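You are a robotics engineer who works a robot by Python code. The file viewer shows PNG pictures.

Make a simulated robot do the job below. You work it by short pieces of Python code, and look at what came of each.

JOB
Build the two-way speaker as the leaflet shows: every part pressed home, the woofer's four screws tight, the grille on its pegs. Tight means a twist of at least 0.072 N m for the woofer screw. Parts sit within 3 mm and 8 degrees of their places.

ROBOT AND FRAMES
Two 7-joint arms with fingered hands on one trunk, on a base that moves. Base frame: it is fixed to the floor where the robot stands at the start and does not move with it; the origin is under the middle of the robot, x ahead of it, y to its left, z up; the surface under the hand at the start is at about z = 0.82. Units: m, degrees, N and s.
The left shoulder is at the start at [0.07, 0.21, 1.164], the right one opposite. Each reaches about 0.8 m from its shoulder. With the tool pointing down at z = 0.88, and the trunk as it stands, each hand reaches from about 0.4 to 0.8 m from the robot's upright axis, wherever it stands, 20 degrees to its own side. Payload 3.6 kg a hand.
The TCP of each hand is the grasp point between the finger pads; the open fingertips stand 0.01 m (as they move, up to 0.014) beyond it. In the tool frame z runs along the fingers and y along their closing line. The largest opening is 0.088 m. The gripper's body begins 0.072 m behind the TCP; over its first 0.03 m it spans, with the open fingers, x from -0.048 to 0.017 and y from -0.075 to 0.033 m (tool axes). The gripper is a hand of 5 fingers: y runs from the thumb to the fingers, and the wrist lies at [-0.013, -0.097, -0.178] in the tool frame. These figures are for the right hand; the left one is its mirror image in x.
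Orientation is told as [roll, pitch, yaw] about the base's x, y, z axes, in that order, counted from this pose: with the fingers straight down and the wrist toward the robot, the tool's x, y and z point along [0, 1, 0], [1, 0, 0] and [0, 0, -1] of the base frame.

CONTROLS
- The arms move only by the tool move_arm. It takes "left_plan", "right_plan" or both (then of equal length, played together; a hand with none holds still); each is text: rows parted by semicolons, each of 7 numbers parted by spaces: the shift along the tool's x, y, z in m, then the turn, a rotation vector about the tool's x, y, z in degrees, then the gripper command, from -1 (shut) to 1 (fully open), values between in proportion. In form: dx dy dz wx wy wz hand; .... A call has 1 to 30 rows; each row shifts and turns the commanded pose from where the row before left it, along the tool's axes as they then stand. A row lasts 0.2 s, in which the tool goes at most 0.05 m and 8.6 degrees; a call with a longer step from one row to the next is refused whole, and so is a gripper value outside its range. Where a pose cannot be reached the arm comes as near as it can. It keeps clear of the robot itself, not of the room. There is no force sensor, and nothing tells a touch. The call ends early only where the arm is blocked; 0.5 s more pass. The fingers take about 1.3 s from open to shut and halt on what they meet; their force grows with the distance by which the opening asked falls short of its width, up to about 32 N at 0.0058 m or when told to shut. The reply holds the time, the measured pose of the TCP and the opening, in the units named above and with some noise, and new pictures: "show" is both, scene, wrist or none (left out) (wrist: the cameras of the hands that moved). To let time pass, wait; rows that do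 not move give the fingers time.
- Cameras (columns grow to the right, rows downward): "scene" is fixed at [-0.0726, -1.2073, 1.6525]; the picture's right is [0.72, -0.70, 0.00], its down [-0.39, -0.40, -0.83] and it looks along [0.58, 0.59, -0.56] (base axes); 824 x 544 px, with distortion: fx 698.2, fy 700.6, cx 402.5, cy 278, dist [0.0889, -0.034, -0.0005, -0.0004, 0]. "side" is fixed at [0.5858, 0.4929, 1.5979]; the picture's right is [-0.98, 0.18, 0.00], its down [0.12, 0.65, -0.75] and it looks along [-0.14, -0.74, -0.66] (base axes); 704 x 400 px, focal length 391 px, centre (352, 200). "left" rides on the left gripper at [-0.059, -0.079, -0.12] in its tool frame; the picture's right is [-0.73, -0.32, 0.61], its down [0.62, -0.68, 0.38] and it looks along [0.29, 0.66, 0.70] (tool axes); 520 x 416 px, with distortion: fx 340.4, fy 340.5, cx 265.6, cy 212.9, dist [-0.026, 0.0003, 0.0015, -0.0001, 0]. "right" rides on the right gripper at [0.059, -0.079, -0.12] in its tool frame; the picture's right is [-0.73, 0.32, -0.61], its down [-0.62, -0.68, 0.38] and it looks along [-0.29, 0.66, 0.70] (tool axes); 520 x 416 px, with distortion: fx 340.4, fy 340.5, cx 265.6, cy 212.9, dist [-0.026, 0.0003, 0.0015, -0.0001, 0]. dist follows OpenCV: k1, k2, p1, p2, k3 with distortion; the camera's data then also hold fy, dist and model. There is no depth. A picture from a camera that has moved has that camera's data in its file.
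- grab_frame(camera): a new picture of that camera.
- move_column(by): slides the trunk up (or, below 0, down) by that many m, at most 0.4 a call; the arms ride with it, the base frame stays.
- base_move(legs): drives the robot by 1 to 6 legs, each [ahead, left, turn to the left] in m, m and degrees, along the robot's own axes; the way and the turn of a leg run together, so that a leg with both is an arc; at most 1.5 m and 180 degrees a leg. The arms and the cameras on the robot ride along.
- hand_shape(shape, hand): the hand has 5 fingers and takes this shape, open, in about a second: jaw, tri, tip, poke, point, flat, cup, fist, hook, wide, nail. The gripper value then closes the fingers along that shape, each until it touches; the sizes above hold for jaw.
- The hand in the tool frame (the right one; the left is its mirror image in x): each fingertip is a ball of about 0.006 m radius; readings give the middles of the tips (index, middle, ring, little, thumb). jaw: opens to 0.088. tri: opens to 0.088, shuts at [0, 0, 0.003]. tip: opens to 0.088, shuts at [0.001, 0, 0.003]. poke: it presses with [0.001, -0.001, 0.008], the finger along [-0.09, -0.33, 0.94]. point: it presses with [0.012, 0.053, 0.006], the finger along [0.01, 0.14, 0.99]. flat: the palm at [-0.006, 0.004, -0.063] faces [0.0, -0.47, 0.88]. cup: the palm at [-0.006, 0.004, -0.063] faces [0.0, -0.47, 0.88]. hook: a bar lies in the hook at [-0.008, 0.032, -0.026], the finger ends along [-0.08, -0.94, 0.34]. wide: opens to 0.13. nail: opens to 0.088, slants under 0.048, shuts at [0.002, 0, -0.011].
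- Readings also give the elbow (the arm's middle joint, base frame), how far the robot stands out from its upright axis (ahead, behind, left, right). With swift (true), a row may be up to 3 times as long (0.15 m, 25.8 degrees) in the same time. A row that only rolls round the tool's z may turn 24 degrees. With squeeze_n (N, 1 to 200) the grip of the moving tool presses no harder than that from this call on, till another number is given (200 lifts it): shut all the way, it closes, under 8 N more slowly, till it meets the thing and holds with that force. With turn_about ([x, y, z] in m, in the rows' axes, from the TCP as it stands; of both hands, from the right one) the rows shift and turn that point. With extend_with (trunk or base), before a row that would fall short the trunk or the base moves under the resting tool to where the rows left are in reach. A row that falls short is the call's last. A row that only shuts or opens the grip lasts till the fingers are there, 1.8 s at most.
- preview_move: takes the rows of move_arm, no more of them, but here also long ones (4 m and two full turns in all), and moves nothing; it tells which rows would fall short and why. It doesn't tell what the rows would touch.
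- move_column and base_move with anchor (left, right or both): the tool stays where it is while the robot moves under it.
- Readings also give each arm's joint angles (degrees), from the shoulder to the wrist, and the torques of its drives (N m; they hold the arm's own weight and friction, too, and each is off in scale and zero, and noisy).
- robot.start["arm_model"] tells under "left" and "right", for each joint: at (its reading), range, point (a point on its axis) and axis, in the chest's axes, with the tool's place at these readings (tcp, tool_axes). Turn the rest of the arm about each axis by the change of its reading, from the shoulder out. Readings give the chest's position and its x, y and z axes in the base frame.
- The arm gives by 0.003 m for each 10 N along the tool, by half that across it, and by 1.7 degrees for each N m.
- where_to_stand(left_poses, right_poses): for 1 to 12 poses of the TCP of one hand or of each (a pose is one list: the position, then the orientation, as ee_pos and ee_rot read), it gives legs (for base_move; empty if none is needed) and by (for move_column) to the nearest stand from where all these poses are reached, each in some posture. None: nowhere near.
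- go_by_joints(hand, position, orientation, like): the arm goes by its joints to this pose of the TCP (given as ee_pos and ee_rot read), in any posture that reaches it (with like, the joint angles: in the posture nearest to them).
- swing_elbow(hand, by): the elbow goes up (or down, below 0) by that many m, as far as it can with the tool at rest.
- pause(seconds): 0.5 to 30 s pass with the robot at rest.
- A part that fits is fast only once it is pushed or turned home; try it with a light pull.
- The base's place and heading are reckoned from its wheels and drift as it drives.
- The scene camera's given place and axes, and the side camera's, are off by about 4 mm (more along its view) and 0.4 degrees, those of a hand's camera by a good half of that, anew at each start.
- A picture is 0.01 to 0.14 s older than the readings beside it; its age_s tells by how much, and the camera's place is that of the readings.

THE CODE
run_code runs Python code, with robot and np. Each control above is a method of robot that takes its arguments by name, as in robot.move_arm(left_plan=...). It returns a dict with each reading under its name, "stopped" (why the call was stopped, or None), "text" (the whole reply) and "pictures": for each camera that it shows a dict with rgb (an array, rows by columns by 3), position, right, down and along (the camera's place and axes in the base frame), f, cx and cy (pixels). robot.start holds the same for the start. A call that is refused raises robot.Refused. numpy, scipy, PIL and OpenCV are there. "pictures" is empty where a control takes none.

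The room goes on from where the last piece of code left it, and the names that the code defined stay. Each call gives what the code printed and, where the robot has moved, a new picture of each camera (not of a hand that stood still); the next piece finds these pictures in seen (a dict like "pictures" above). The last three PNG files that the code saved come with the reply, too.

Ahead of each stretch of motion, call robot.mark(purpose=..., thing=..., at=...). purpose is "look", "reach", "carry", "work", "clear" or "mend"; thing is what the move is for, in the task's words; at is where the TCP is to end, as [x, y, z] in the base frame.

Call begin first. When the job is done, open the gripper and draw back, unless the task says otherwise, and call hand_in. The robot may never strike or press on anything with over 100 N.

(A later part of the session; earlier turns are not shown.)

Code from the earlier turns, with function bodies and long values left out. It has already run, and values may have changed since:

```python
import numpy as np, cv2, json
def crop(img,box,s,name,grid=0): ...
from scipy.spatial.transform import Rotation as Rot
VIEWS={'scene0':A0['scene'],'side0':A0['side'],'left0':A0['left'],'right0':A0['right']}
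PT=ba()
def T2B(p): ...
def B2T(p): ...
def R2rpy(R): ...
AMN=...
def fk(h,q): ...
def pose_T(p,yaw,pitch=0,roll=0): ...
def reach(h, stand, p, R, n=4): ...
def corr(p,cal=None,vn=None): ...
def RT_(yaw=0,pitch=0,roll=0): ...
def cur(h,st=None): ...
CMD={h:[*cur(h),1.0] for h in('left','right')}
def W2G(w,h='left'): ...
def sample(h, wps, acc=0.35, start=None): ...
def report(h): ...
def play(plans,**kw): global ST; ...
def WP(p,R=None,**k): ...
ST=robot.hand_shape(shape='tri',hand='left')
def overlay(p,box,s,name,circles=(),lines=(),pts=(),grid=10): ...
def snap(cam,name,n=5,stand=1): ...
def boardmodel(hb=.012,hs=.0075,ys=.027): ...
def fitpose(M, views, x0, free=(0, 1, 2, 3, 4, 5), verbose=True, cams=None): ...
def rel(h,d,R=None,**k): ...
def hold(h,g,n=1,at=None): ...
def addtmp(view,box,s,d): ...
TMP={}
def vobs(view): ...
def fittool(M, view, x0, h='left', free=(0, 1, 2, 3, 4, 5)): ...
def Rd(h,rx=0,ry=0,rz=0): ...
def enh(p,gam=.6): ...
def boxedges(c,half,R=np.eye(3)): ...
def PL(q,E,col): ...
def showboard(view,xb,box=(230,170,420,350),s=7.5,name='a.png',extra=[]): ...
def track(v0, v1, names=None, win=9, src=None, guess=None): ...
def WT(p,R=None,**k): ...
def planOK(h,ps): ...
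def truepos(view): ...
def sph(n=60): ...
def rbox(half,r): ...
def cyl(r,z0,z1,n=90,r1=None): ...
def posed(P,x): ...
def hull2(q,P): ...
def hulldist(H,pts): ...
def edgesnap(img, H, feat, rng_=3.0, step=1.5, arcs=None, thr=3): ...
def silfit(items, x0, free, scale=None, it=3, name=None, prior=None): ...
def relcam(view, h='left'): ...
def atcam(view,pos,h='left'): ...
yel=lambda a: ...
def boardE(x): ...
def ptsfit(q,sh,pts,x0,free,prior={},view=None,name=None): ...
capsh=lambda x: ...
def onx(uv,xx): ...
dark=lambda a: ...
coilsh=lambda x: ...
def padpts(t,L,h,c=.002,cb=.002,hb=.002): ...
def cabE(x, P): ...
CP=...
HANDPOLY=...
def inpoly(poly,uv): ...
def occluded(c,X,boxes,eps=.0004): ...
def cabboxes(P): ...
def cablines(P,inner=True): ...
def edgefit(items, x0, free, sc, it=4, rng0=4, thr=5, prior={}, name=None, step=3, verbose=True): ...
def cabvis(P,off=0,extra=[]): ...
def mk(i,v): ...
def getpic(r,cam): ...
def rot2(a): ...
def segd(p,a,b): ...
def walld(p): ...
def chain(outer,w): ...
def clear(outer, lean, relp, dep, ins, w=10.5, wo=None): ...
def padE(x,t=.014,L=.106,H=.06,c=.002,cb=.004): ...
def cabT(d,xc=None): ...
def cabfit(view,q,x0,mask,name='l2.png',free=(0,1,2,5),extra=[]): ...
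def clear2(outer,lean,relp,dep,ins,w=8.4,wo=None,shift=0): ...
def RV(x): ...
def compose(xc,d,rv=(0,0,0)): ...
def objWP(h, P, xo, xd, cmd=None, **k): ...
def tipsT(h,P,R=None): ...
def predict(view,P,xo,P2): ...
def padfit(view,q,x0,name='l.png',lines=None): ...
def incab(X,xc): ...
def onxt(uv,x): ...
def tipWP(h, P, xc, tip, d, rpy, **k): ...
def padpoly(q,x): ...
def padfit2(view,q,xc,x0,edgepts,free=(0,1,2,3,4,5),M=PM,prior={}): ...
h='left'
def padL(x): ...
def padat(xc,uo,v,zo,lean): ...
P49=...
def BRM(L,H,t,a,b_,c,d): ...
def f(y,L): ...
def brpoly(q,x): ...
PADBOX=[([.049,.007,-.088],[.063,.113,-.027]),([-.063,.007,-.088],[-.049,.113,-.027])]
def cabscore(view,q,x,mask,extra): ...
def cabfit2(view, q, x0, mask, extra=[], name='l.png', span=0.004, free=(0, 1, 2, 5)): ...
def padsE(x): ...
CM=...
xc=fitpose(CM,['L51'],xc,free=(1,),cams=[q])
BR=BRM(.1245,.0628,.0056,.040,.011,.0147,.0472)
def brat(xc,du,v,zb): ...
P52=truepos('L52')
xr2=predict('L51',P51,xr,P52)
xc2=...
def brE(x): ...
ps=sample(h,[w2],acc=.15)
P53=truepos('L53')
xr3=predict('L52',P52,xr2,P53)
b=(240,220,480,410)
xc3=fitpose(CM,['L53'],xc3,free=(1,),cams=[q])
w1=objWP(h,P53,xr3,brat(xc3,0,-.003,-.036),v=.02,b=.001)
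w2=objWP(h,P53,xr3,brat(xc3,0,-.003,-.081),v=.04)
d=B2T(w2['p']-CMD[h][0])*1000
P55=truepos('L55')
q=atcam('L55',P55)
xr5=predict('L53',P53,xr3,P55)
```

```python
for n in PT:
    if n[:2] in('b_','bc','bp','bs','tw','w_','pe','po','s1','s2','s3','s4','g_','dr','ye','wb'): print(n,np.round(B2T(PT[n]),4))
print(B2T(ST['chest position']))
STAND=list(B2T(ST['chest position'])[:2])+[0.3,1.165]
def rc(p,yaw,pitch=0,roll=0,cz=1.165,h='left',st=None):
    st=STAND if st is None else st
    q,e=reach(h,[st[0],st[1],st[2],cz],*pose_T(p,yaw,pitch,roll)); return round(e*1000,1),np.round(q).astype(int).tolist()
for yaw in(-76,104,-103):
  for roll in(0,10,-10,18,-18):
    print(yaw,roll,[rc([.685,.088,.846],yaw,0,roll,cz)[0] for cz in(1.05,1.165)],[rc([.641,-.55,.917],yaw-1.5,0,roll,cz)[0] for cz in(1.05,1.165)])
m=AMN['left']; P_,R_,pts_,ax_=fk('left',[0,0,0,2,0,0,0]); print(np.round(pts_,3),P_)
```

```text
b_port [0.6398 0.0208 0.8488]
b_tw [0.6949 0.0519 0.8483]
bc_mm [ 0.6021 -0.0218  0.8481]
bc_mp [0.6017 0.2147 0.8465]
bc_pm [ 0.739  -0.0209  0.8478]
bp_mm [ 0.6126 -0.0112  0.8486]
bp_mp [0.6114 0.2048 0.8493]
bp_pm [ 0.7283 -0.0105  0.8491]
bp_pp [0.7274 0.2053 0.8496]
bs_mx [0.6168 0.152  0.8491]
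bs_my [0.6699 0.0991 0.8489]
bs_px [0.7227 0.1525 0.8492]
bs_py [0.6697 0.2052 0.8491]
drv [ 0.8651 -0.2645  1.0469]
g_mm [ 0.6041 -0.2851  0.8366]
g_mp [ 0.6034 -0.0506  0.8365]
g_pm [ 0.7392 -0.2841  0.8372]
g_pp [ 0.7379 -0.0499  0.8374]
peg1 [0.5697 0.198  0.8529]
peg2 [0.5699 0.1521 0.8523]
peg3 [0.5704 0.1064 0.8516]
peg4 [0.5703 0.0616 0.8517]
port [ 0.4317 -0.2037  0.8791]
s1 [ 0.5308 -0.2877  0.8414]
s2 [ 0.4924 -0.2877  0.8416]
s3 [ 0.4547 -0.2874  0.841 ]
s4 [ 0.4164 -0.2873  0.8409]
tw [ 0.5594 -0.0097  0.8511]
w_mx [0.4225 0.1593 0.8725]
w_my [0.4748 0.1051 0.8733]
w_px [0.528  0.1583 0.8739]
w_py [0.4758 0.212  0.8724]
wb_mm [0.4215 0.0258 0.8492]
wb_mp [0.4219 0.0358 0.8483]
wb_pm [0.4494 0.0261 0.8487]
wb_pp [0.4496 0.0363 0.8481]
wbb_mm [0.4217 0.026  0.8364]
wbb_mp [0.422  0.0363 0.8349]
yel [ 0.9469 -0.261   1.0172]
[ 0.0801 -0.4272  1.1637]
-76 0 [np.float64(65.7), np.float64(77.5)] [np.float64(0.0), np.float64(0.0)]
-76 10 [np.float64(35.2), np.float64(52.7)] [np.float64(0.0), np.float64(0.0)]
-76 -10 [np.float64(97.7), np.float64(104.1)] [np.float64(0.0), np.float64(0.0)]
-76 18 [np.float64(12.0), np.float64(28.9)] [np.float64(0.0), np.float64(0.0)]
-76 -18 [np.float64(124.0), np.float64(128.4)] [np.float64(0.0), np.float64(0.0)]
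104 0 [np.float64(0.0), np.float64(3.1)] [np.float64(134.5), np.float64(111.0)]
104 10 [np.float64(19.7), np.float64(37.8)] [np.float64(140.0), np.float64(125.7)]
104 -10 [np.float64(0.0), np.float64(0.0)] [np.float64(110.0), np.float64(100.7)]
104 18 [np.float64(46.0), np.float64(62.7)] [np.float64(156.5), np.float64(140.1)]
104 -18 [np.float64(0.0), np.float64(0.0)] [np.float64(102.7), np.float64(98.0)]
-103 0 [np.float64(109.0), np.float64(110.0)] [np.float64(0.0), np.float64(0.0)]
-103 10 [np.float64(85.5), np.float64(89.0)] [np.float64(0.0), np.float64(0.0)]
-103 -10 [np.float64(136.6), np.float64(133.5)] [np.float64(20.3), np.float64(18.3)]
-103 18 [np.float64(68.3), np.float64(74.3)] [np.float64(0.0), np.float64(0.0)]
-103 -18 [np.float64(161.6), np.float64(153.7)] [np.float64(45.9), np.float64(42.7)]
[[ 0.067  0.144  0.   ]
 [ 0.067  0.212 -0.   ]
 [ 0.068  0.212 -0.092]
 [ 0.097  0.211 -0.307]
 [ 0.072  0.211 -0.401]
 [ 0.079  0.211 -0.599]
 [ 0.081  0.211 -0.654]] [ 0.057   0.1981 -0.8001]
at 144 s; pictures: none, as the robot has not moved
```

```python
for dv in(.12,.16,.2,.24):
    st=[STAND[0],STAND[1]+dv,.3]
    print(dv,'pick',[rc([.686,.0885,z],-76,0,0,1.165,st=st) for z in(.846,.96)],'\n    place',[rc([.641,-.552,.917],-77.5,0,r,1.165,st=st)[0] for r in(0,-5,5)])
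r=robot.where_to_stand(left_poses=[list(T2B([.686,.0885,.846]))+list(R2rpy(RT_(-76))),list(T2B([.641,-.552,.917]))+list(R2rpy(RT_(-77.5)))])
print({k:v for k,v in r.items() if k in('legs','by','text')})
```

```text
0.12 pick [(np.float64(13.7), [79, 32, -122, 13, 162, -79, -107]), (np.float64(8.2), [99, 40, -132, 32, 162, -79, -98])] 
    place [np.float64(18.3), np.float64(26.8), np.float64(10.3)]
0.16 pick [(np.float64(0.0), [73, 35, -79, 24, 122, -79, -96]), (np.float64(0.0), [91, 44, -101, 41, 136, -79, -86])] 
    place [np.float64(58.8), np.float64(64.7), np.float64(61.6)]
0.2 pick [(np.float64(0.0), [69, 38, -72, 40, 114, -74, -85]), (np.float64(0.0), [87, 45, -91, 51, 126, -76, -76])] 
    place [np.float64(98.5), np.float64(99.0), np.float64(96.4)]
0.24 pick [(np.float64(0.0), [67, 38, -70, 48, 109, -71, -77]), (np.float64(0.0), [85, 44, -86, 57, 121, -73, -69])] 
    place [np.float64(140.5), np.float64(141.8), np.float64(147.0)]
{'text': 'legs: [[0.0, 0.225, 0.0], [0.0, 0.0, -60.0]]\nby: -0.1', 'legs': [[0.0, 0.225, 0.0], [0.0, 0.0, -60.0]], 'by': -0.1}
at 144 s; pictures: scene, side
```

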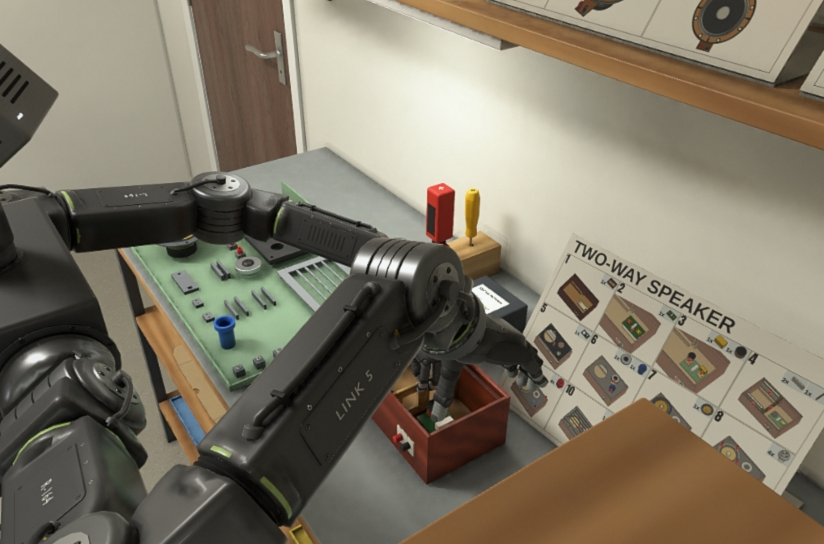

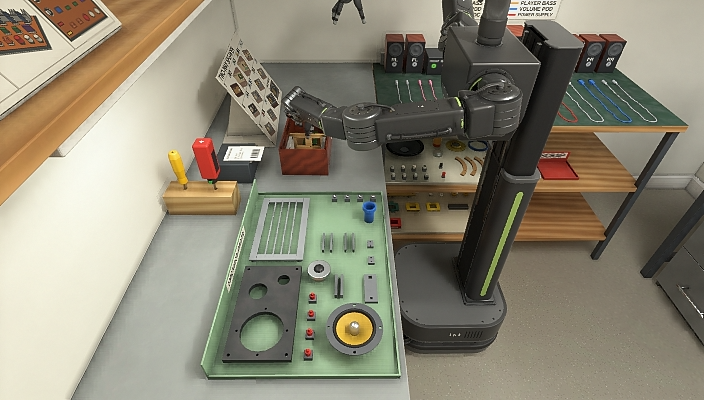

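```python
h='left'
robot.mark(purpose='clear',thing='brace',at=T2B([.635,-.535,.965]).tolist())
psa=sample(h,[rel(h,[0,0,.004],v=.03)],acc=.2); psa+=hold(h,W2G(.020),at=psa[-1])
psb=sample(h,[WP([.629,-.549,.93],v=.12,b=.01),WP([.64,-.52,.965],RT_(-80,0))],start=psa[-1])
psb=[(p,R,(W2G(.049) if B2T(p)[2]>.935 else gg)) for p,R,gg in psb]
play({h:psa+psb})
snap('left','L56'); P56=truepos('L56')
def basemove(legs,**k):
    global ST
    b0=np.array(ST['robot x, y, heading']); e0={h:cur(h) for h in CMD}
    ST=robot.base_move(legs=legs,**k); b1=np.array(ST['robot x, y, heading']); print('base',B2T([b0[0],b0[1],0])[:2],b0[2],'->',B2T([b1[0],b1[1],0])[:2],b1[2],ST['stopped'])
    Rz=Rot.from_euler('z',b1[2]-b0[2],degrees=True).as_matrix()
    for h in CMD:
        CMD[h][0]=Rz@(CMD[h][0]-[b0[0],b0[1],0])+[b1[0],b1[1],0]; CMD[h][1]=Rz@CMD[h][1]; report(h)
robot.mark(purpose='reach',thing='baffle',at=T2B([.686,.0885,.846]).tolist())
basemove([[0,.24,0]])
```

```text
TEXT: ["left joints allow a turn about the tool's z of: [30.0, -120.0]"]
left t 147.3 T [ 0.6375 -0.5194  0.9661] rpy [ -0.2   0.  -80. ] err mm [-2.5  0.6  1.1] deg [-0.   0.2  0. ] w 0.0484 chest 1.1617 
   q [92.2, 10.2, -97.0, 69.0, 111.6, -50.8, -28.9] 
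   tq [21.49, 0.16, 4.78, -0.22, 0.21, 0.43, 0.11] stopped None
L56 tool by cam pose [ 0.6371 -0.5199  0.966 ] minus cmd [-2.9  0.1  1. ] [-0.08  0.17 -0.11]
base [ 0.0776 -0.4267] -9.6 -> [ 0.0751 -0.1886] -9.5 None
left t 149.5 T [ 0.6354 -0.2756  0.9652] rpy [ -0.2  -0.1 -79.9] err mm [-2.3  5.3  0.2] deg [-0.1  0.2  0. ] w 0.0484 chest 1.1622 
   q [92.2, 10.3, -97.0, 69.0, 111.6, -50.8, -29.0] 
   tq [20.52, -0.88, 4.66, -0.51, 0.18, 0.43, 0.13] stopped None
right t 149.5 T [ 0.486  -0.5875  1.1675] rpy [0.  0.1 0.5] err mm [2.7 3.5 0.2] deg [-0.1 -0.   0. ] w 0.0878 chest 1.1622 
   q [32.2, 111.1, -8.5, 116.7, 103.7, -69.0, 23.4] 
   tq [4.06, 8.14, 5.31, -2.62, -0.15, 0.5, 0.0] stopped None
at 149 s; pictures: scene, right, left, side
```

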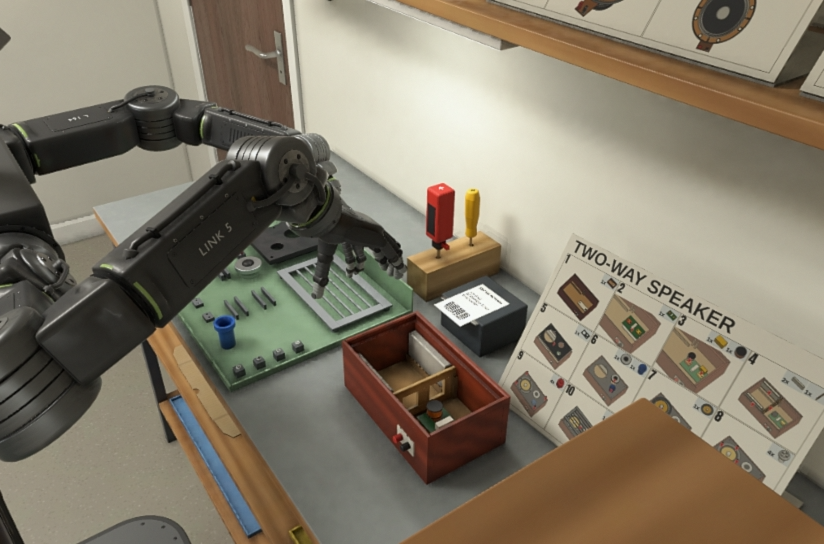

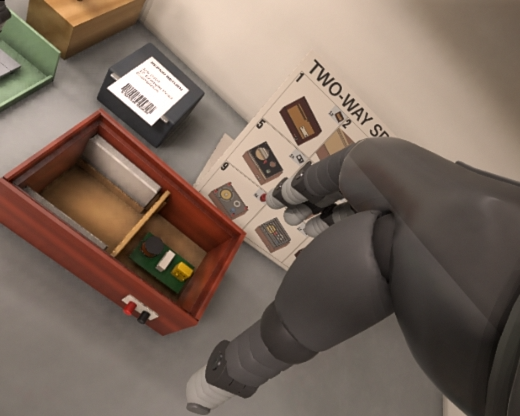

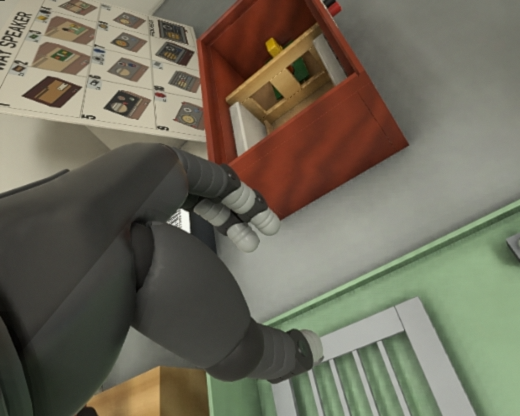

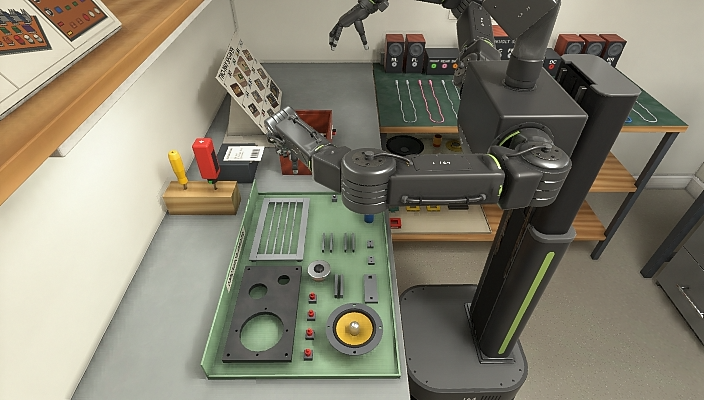

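```python
for hh in CMD: CMD[hh][0]+=T2B([.0005,.0038,0])
snap('scene','S57'); snap('right','R57'); snap('left','L57')
qs=corr(VIEWS['S57']); 
xs=cabfit2('S57',qs,[.6265,-.5435,.9195,0,0,-1.6],[],extra=PADBOX,name=None,span=.003)
def inner(x): return [posed(e,x) for s in(-1,1) for e in padE(np.array([s*.056,.0605,-.028,0,0,0]))]+[posed(e,x) for e in brE(np.array([0,-.003,-.0245,0,0,-90]))]
overlay(enh(VIEWS['S57'],.6),(335,300,520,490),6.5,'s.png',lines=PL(qs,inner(xs),(0,255,255)))
qr=corr(VIEWS['R57']); xr_=cabfit2('R57',qr,[.6265,-.5435,.9195,0,0,-1.6],[],extra=PADBOX,name=None,span=.006)
overlay(enh(VIEWS['R57'],.6),(0,100,260,340),5,'r.png',lines=PL(qr,inner(xr_),(0,255,255)))
crop(enh(VIEWS['S57'],.8),(400,175,530,310),9,'s2.png',10)
```

```text
R57 tool by cam pose [ 0.4867 -0.5856  1.1687] minus cmd [2.9 1.6 1.4] [-0.15 -0.01 -0.07]
L57 tool by cam pose [ 0.637  -0.2771  0.9674] minus cmd [-1.2 -0.   2.4] [-0.19 -0.01 -0.17]
edgefit [ 625.69 -539.96  920.58   -1.5 ] n 1599 med 0.32 sd [0.72 0.91 1.08 0.1 ]
edgefit [ 629.49 -540.81  918.5    -1.44] n 1687 med 0.27 sd [0.19 0.1  0.29 0.08]
at 149 s; pictures: s.png, r.png, s2.png
```

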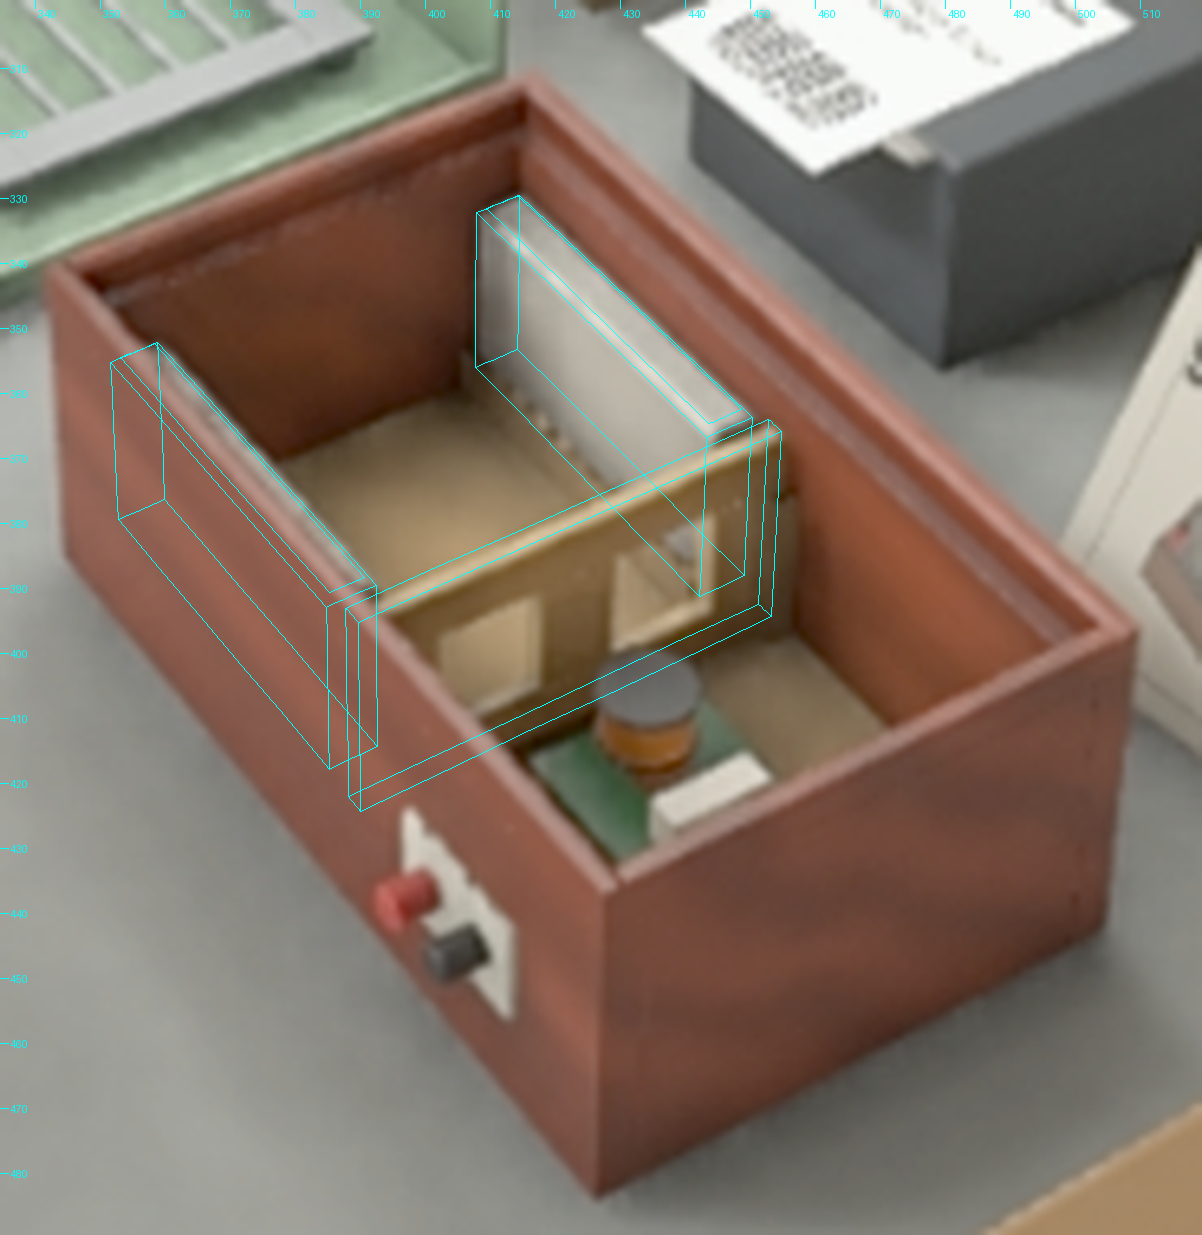

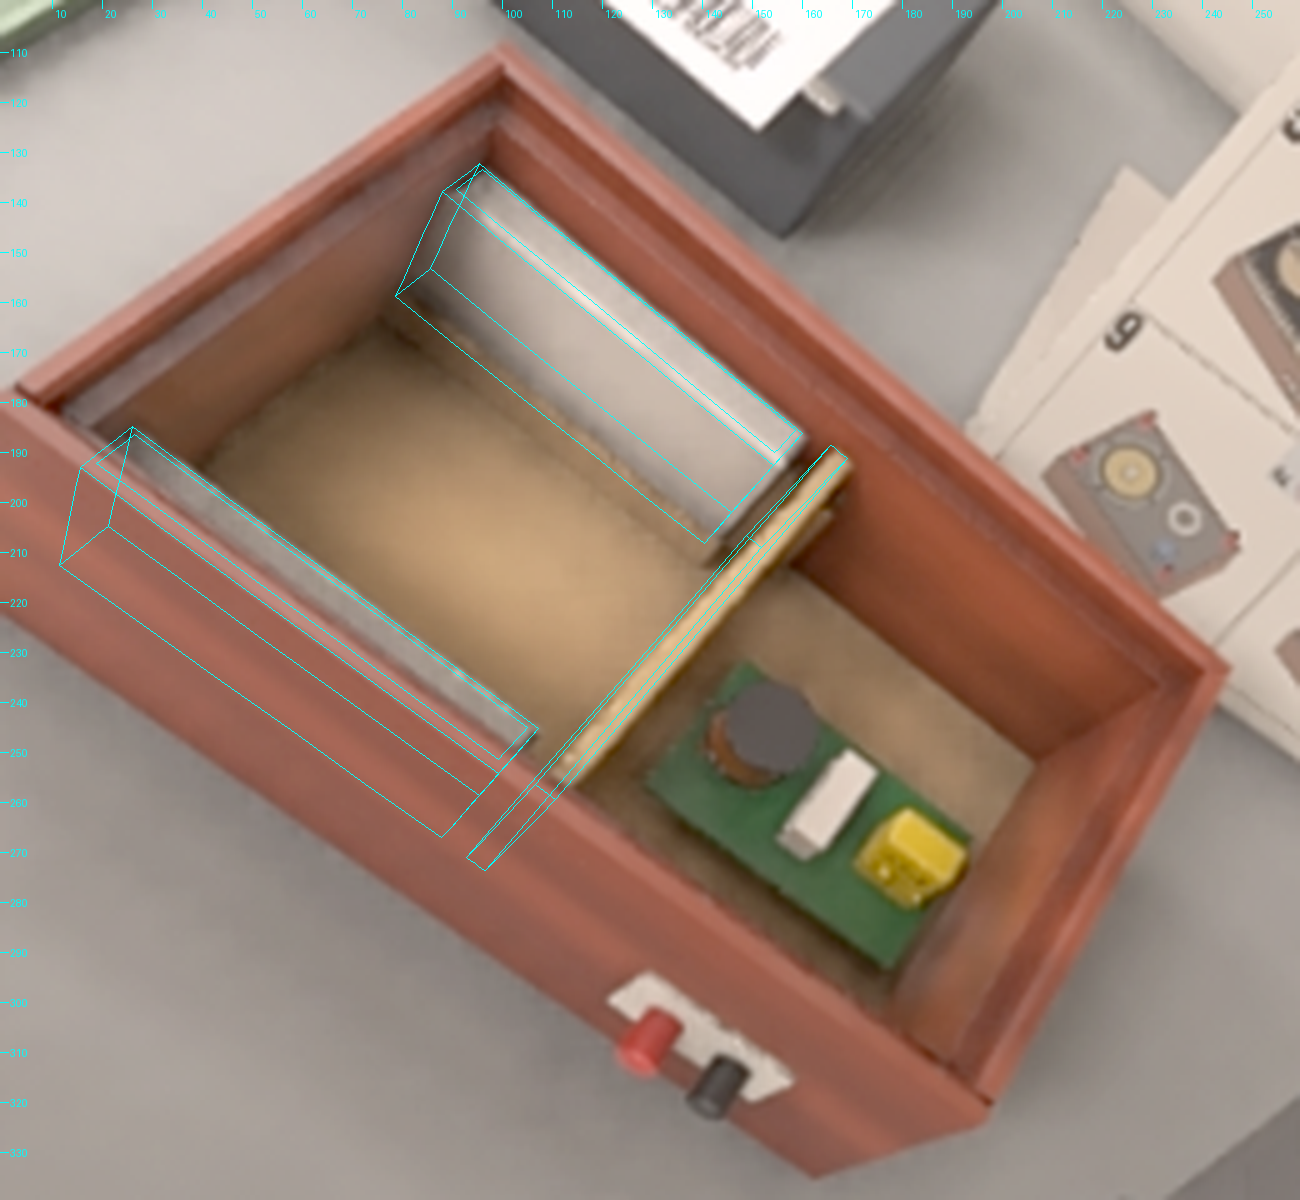

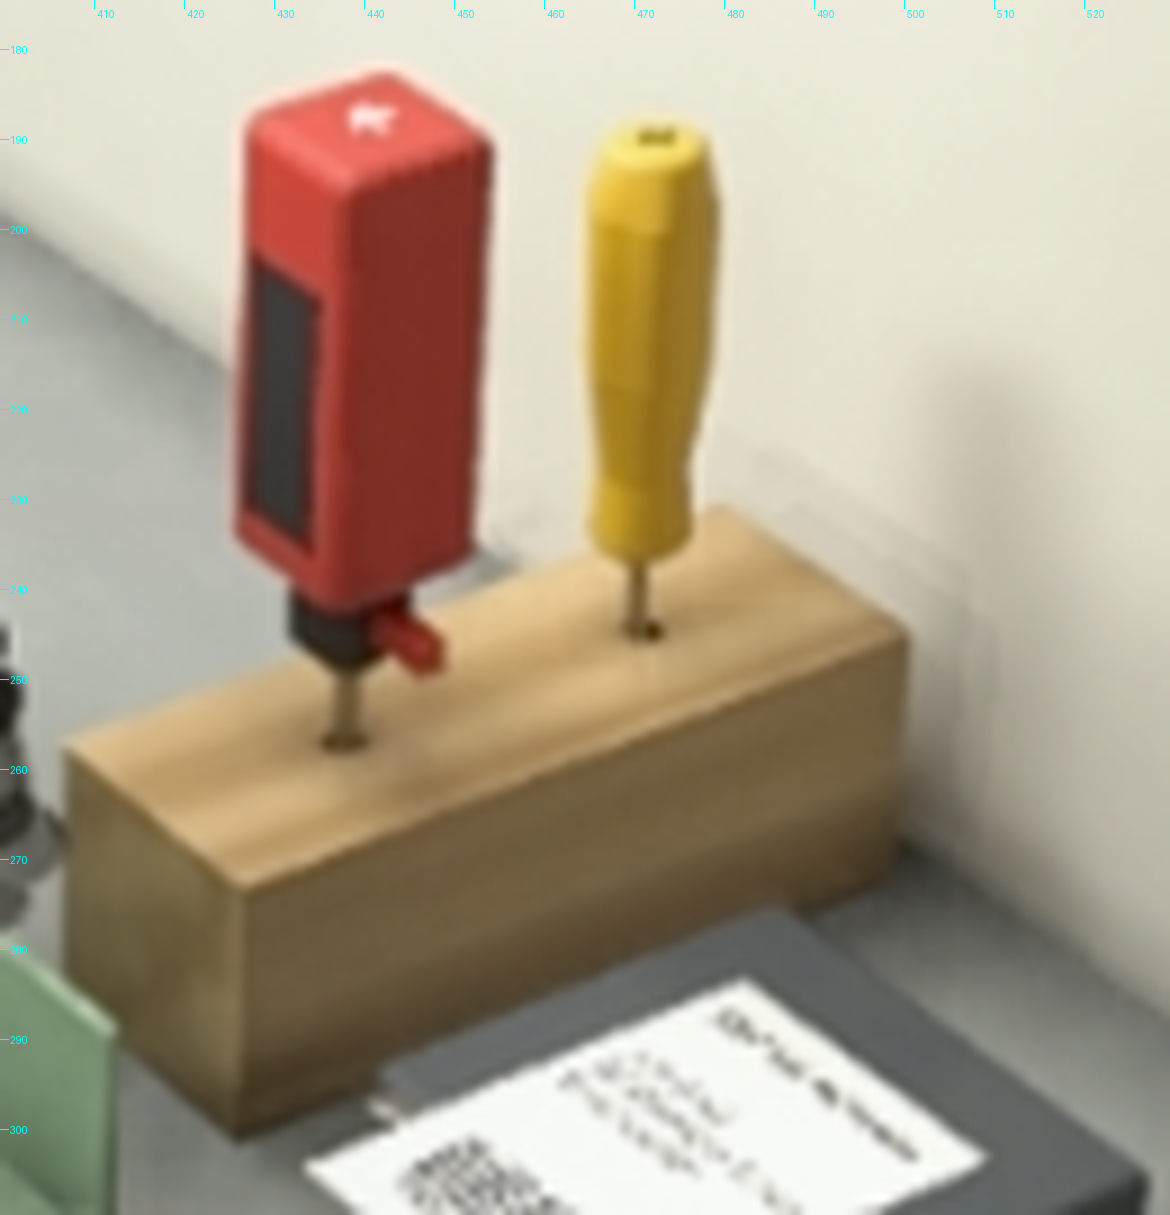

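```python
wps=[WT([.680,.06,.91],RT_(-76,0),b=.06),WT([.6858,.0885,.872],RT_(-76,0),v=.1)]
ps=sample(h,wps); ps2=sample(h,[WT([.6858,.0885,.845],RT_(-76,0))],start=ps[-1])
print(len(ps),planOK(h,ps+ps2))
if planOK(h,ps+ps2):
    play({h:ps})
    snap('left','L58'); P58=truepos('L58'); q=atcam('L58',P58)
    crop(enh(VIEWS['L58'],.6),(0,0,520,416),2.6,'l2.png',20)
```

```text
13 True
TEXT: ["left joints allow a turn about the tool's z of: [10.0, -40.0]"]
left t 153.4 T [0.686  0.0881 0.8692] rpy [ -0.4  -0.3 -76.3] err mm [-1.6  0.  -1.8] deg [-0.4  0.3 -0.3] w 0.0484 chest 1.1607 
   q [77.6, 41.1, -89.0, 51.1, 124.5, -66.9, -77.9] 
   tq [20.36, 1.87, 3.6, 0.25, 0.38, 0.16, 0.15] stopped None
L58 tool by cam pose [0.6858 0.087  0.8709] minus cmd [-1.8 -1.1 -0.1] [-0.38  0.2  -0.35]
at 153 s; pictures: scene, left, side, l2.png
```

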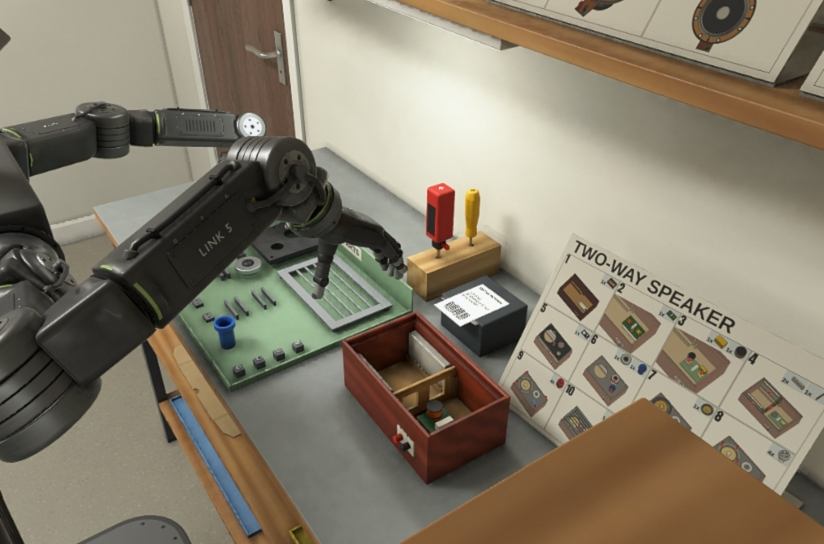

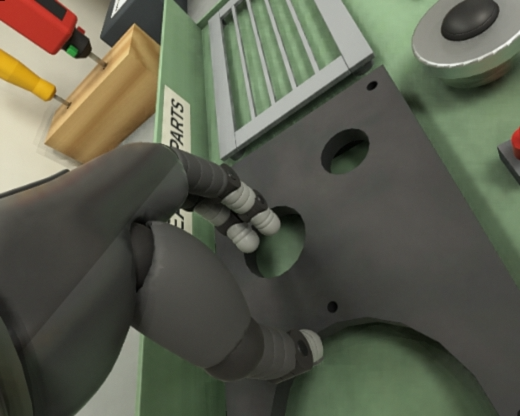

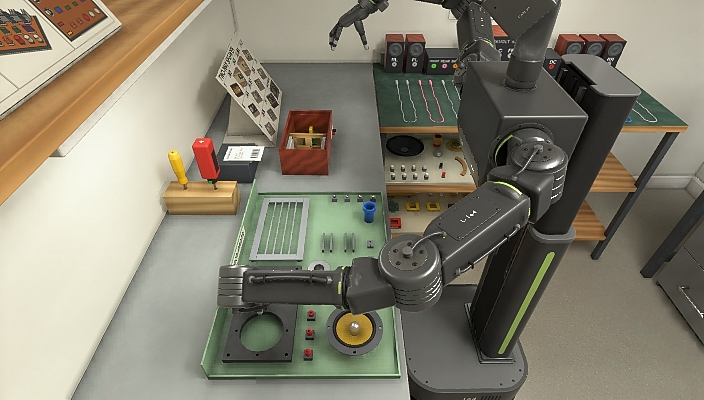

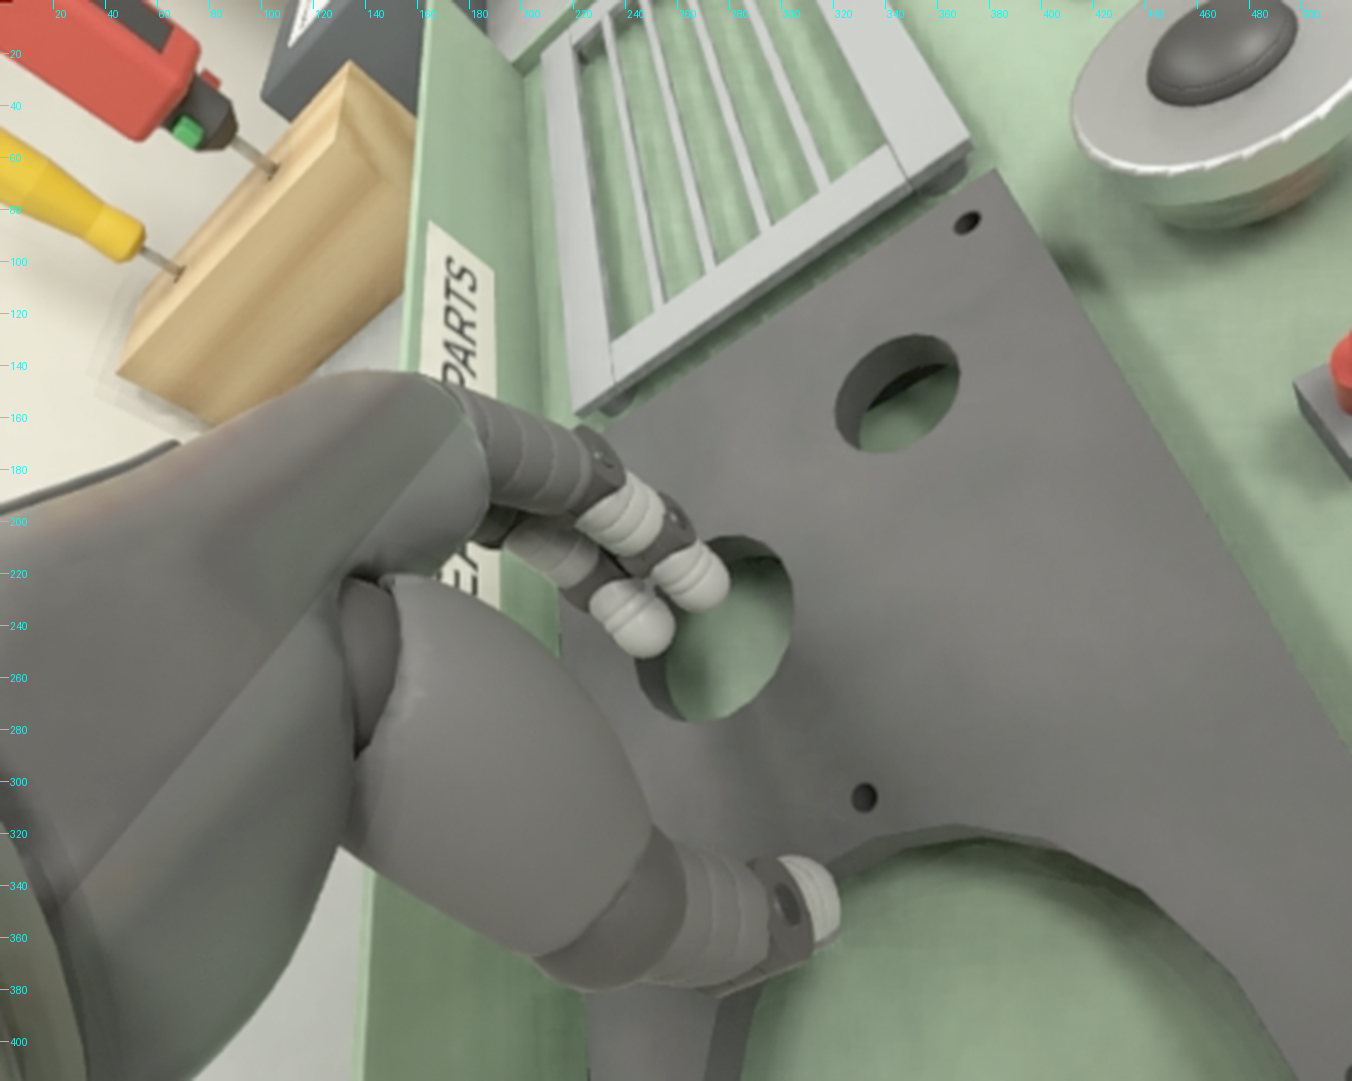

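```python
def circ(c,r,n=32,a0=0,a1=360):
    a=np.radians(np.linspace(a0,a1,n+1)); P=np.c_[c[0]+r*np.cos(a),c[1]+r*np.sin(a),np.full(n+1,c[2])]; return [P[i:i+2] for i in range(n)]
BF=dict(a=.0685,b=.1183,pu=.058,pv=.108,wv=.055,wr=.046,sr=.053,tu=.025,tv=-.045,tr=.020,ou=-.030,ov=-.076,orr=.014,hr=.003,t=.012)
def bafL(B,small=True):
    a,b=B['a'],B['b']; c=[[a,b,0],[-a,b,0],[-a,-b,0],[a,-b,0]]; E=[np.array([c[i],c[(i+1)%4]],float) for i in range(4)]
    E+=circ([0,B['wv'],0],B['wr'],32)+circ([B['tu'],B['tv'],0],B['tr'],24)+circ([B['ou'],B['ov'],0],B['orr'],20)
    if small:
        for s in(-1,1):
            for t in(-1,1): E+=circ([s*B['pu'],t*B['pv'],0],B['hr'],6)
            E+=circ([s*B['sr'],B['wv'],0],B['hr']*.85,6)+circ([0,B['wv']+s*B['sr'],0],B['hr']*.85,6)
    return np.array(E)
TMP['L58']={}; b=(0,0,520,416)
addtmp('L58',b,2.6,{'c_mm':(995,168),'p_mm':(967,222),'port':(897,393),'s_my':(864,797)})
def BFM(B): return {'c_mm':[-B['a'],-B['b'],0],'c_pm':[B['a'],-B['b'],0],'c_mp':[-B['a'],B['b'],0],'c_pp':[B['a'],B['b'],0],'p_mm':[-B['pu'],-B['pv'],0],'p_pm':[B['pu'],-B['pv'],0],'p_mp':[-B['pu'],B['pv'],0],'p_pp':[B['pu'],B['pv'],0],'port':[B['ou'],B['ov'],0],'tw':[B['tu'],B['tv'],0],'s_my':[0,B['wv']-B['sr'],0],'s_py':[0,B['wv']+B['sr'],0],'s_mx':[-B['sr'],B['wv'],0],'s_px':[B['sr'],B['wv'],0]}
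xb=fitpose(BFM(BF),['L58'],[.6699,.097,.8488,0,0,.3],free=(0,1,2,5),cams=[q])
HP2=[(0,195),(70,168),(140,140),(175,145),(230,160),(270,195),(284,222),(275,240),(258,255),(240,255),(255,315),(300,326),(326,335),(324,365),(280,386),(222,384),(130,330),(75,416),(0,416)]
keys=['wr','tu','tv','tr','ou','ov','orr','hr','a','b']; n0=len(keys)
def mkb(i,v,cam,mask):
    def lines(x): 
        B=dict(BF); B.update(zip(keys,x[:n0])); return posed(bafL(B),x[n0+6*i:n0+6*i+6])
    return dict(view=v,cam=cam,lines=lines,mask=mask,ds=.0015)
xw=np.array([.6699,.097,.8488,0,0,.3])
items=[mkb(0,'L58',q,[HP2]),mkb(1,'D38',corr(VIEWS['D38']),[]),mkb(2,'L49',atcam('L49',P49),[HANDPOLY,[(290,150),(390,150),(390,250),(290,250)][:0] or [(300,175),(380,160),(390,250),(290,250)]]),mkb(3,'S38',corr(VIEWS['S38']),[[(150,100),(260,110),(350,270),(250,290),(235,215)]])][:3]
x0=np.r_[[BF[k] for k in keys],xb,xw,xw]; sc=[.001]*n0+([.001]*3+[1]*3)*3
free=list(range(n0))+[n0+6*i+j for i in range(3) for j in(0,1,2,5)]
x=edgefit(items,x0,free,sc,name='l.png',rng0=3,prior={n0+8:(.8488,.0005)})
BF.update(zip(keys,x[:n0])); xb=x[n0:n0+6]; print({k:round(v*1000,1) for k,v in BF.items()},xb,P58)
```

```text
['L58'] pose [0.6731 0.0971 0.846 ] [0.   0.   0.15] rms 0.4 sd [0.22 0.27 0.35 0.13] []
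edgefit [ 45.83  24.98 -44.84  21.34 -30.33 -75.79  14.28   3.09  69.15 118.8  673.08  97.33 846.17   0.44 669.67  97.02 848.64   0.23 671.08  96.27 847.93   0.05] n 1617 med 0.18 sd [0.22 0.29 0.31 0.18 0.25 0.28 0.13 0.2  0.21 0.27 0.2  0.31 0.4  0.13 0.34 0.65 1.   0.16 1.02 0.31 0.69 0.2 ]
{'a': np.float64(69.1), 'b': np.float64(118.8), 'pu': 58.0, 'pv': 108.0, 'wv': 55.0, 'wr': np.float64(45.8), 'sr': 53.0, 'tu': np.float64(25.0), 'tv': np.float64(-44.8), 'tr': np.float64(21.3), 'ou': np.float64(-30.3), 'ov': np.float64(-75.8), 'orr': np.float64(14.3), 'hr': np.float64(3.1), 't': 12.0} [0.6731 0.0973 0.8462 0.     0.     0.4367] [0.6858 0.0867 0.8702]
at 153 s; pictures: l.png
```

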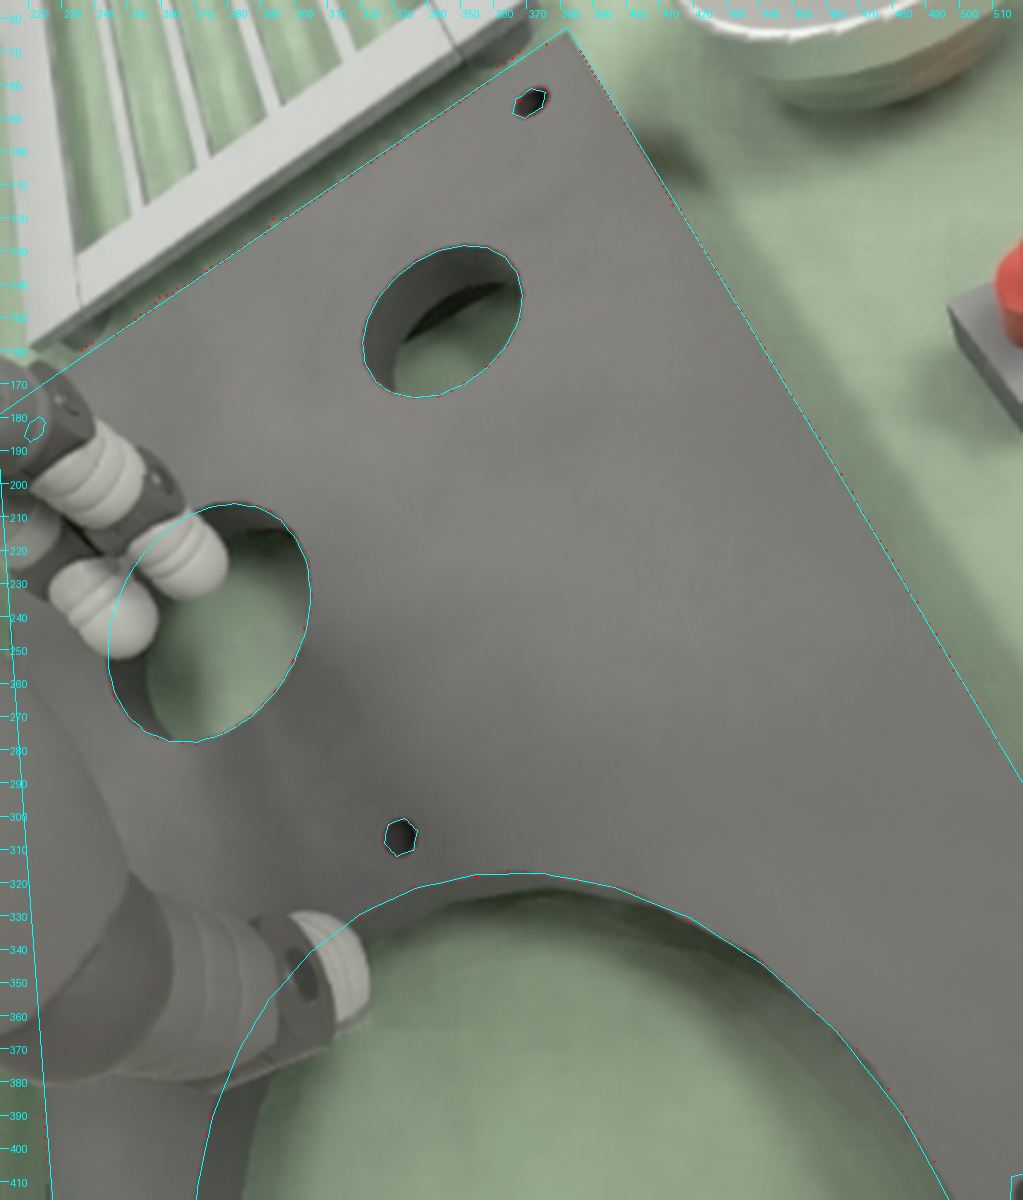

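```python
tg=posed(np.array([.016,-.009,0]),xb); d=tg-P58; d[2]=-.026; print(d)
ps=sample(h,[rel(h,[d[0],d[1],-.010],RT_(-75.5,0),v=.05,b=.004),rel(h,d,RT_(-75.5,0),v=.05)],acc=.25)
ps+=hold(h,-1,at=ps[-1])
play({h:ps},squeeze_n=26)
snap('left','L59'); P59=truepos('L59'); q=atcam('L59',P59)
HP3=[(0,195),(70,168),(140,140),(175,145),(235,165),(275,205),(295,240),(270,262),(250,270),(258,305),(300,312),(320,325),(318,355),(275,376),(222,376),(130,330),(75,416),(0,416)]
def baffit(view,q,x0,free=range(6),name='l.png',mask=None,rng0=3):
    L=bafL(BF)
    return edgefit([dict(view=view,cam=q,lines=lambda x:posed(L,x),mask=[HP3] if mask is None else mask,ds=.0015)],x0,free,[.001]*3+[1]*3,name=name,rng0=rng0)
xb9=baffit('L59',q,xb)
print(np.round(incab(tipsT(h,P59),xb9)*1000,1)[[0,1,4]])
```

```text
[ 0.0034  0.0017 -0.026 ]
TEXT: ["left joints allow a turn about the tool's z of: [10.0, -40.0]"]
left t 155.9 T [0.689  0.0885 0.8441] rpy [ -0.5  -0.2 -75.8] err mm [-1.9 -1.3 -0.9] deg [-0.3  0.4 -0.3] w 0.0294 chest 1.1607 
   q [74.6, 38.4, -87.9, 45.9, 124.6, -66.4, -81.1] 
   tq [19.83, 0.83, 3.7, 0.22, 0.56, 0.16, 0.1] stopped None
L59 tool by cam pose [0.6895 0.0883 0.8442] minus cmd [-1.5 -1.5 -0.8] [-0.33  0.24 -0.28]
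edgefit [672.68  96.54 846.48   0.13  -0.31   0.52] n 349 med 0.15 sd [0.1  0.21 0.28 0.13 0.17 0.09]
[[ 14.5 -28.1  -5. ]
 [ 29.9 -26.2  -5.4]
 [ 11.4  12.9  -4.3]]
at 156 s; pictures: scene, left, side, l.png
```

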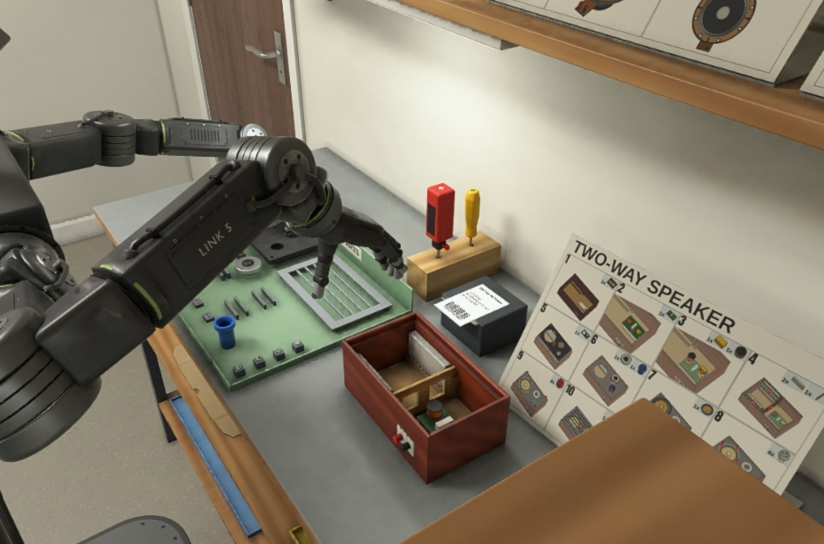

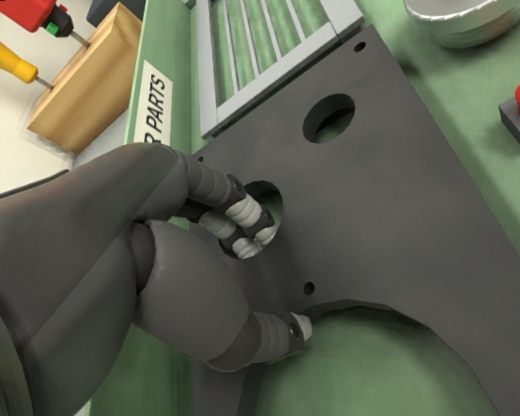

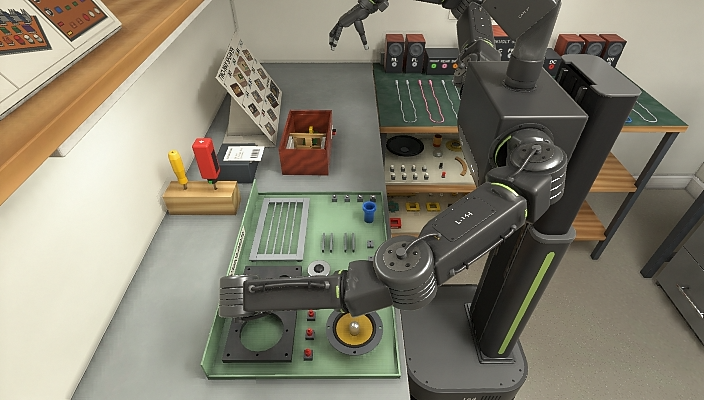

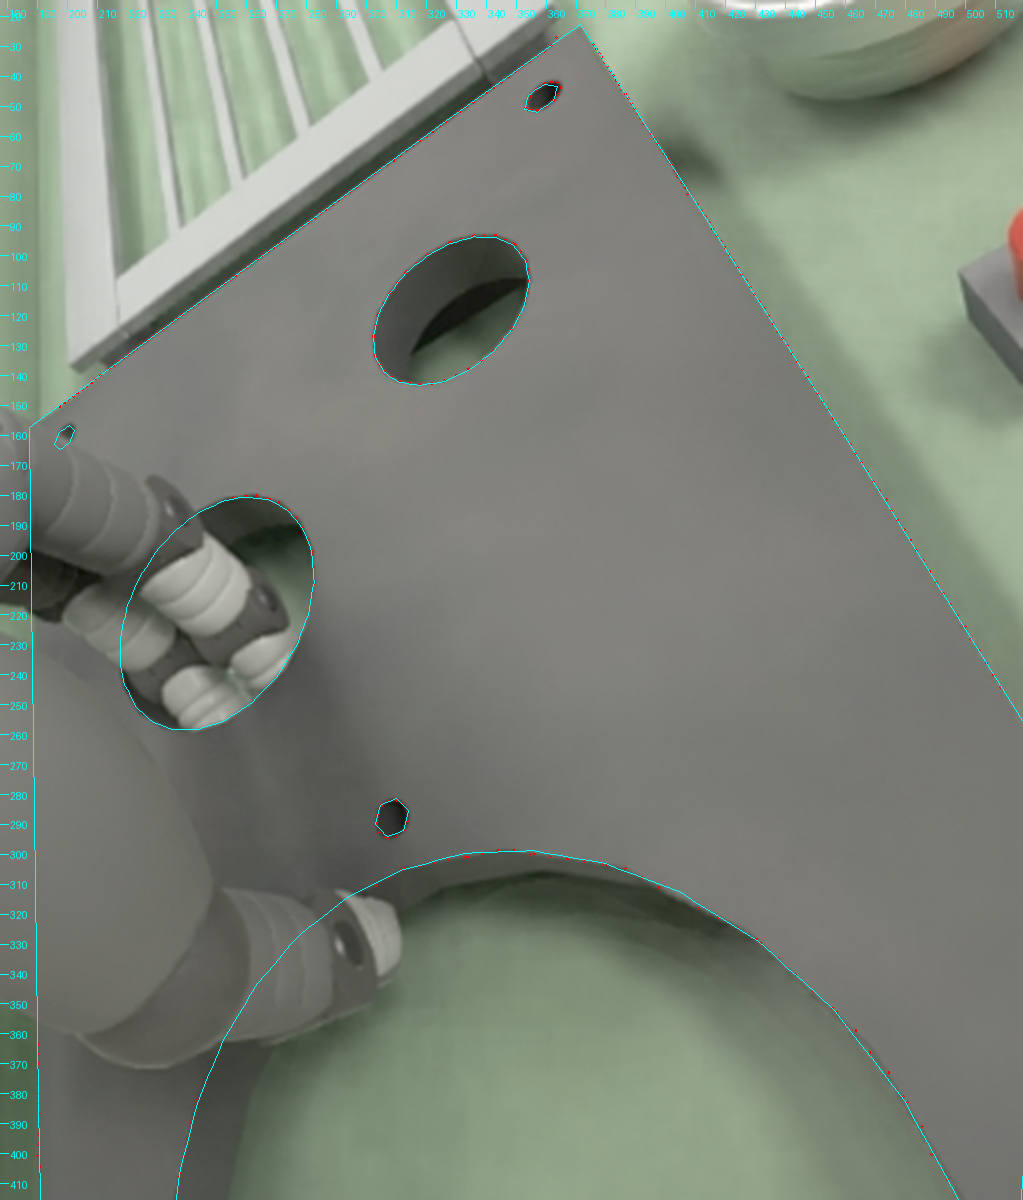

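```python
robot.mark(purpose='carry',thing='baffle',at=T2B([.642,-.55,.917]).tolist())
play({h:sample(h,[rel(h,[0,0,.022],v=.05)],acc=.2)})
snap('left','L60'); P60=truepos('L60'); q=atcam('L60',P60)
xg=predict('L59',P59,xb9,P60)
overlay(enh(VIEWS['L60'],.6),(160,0,520,416),3,'l.png',lines=PL(q,posed(bafL(BF),xg),(0,255,255)))
```

```text
TEXT: ["left joints allow a turn about the tool's z of: [10.0, -40.0]"]
left t 157.3 T [0.6896 0.09   0.8663] rpy [ -0.5  -0.3 -75.7] err mm [-1.4  0.2 -0.7] deg [-0.4  0.4 -0.2] w 0.0224 chest 1.1607 
   q [76.5, 40.0, -87.4, 48.9, 123.6, -67.4, -78.4] 
   tq [21.98, 1.79, 4.22, 0.37, 0.58, 0.01, 0.2] stopped None
L60 tool by cam pose [0.6898 0.0884 0.8666] minus cmd [-1.2 -1.4 -0.4] [-0.22  0.1  -0.28]
at 157 s; pictures: scene, left, side, l.png
```

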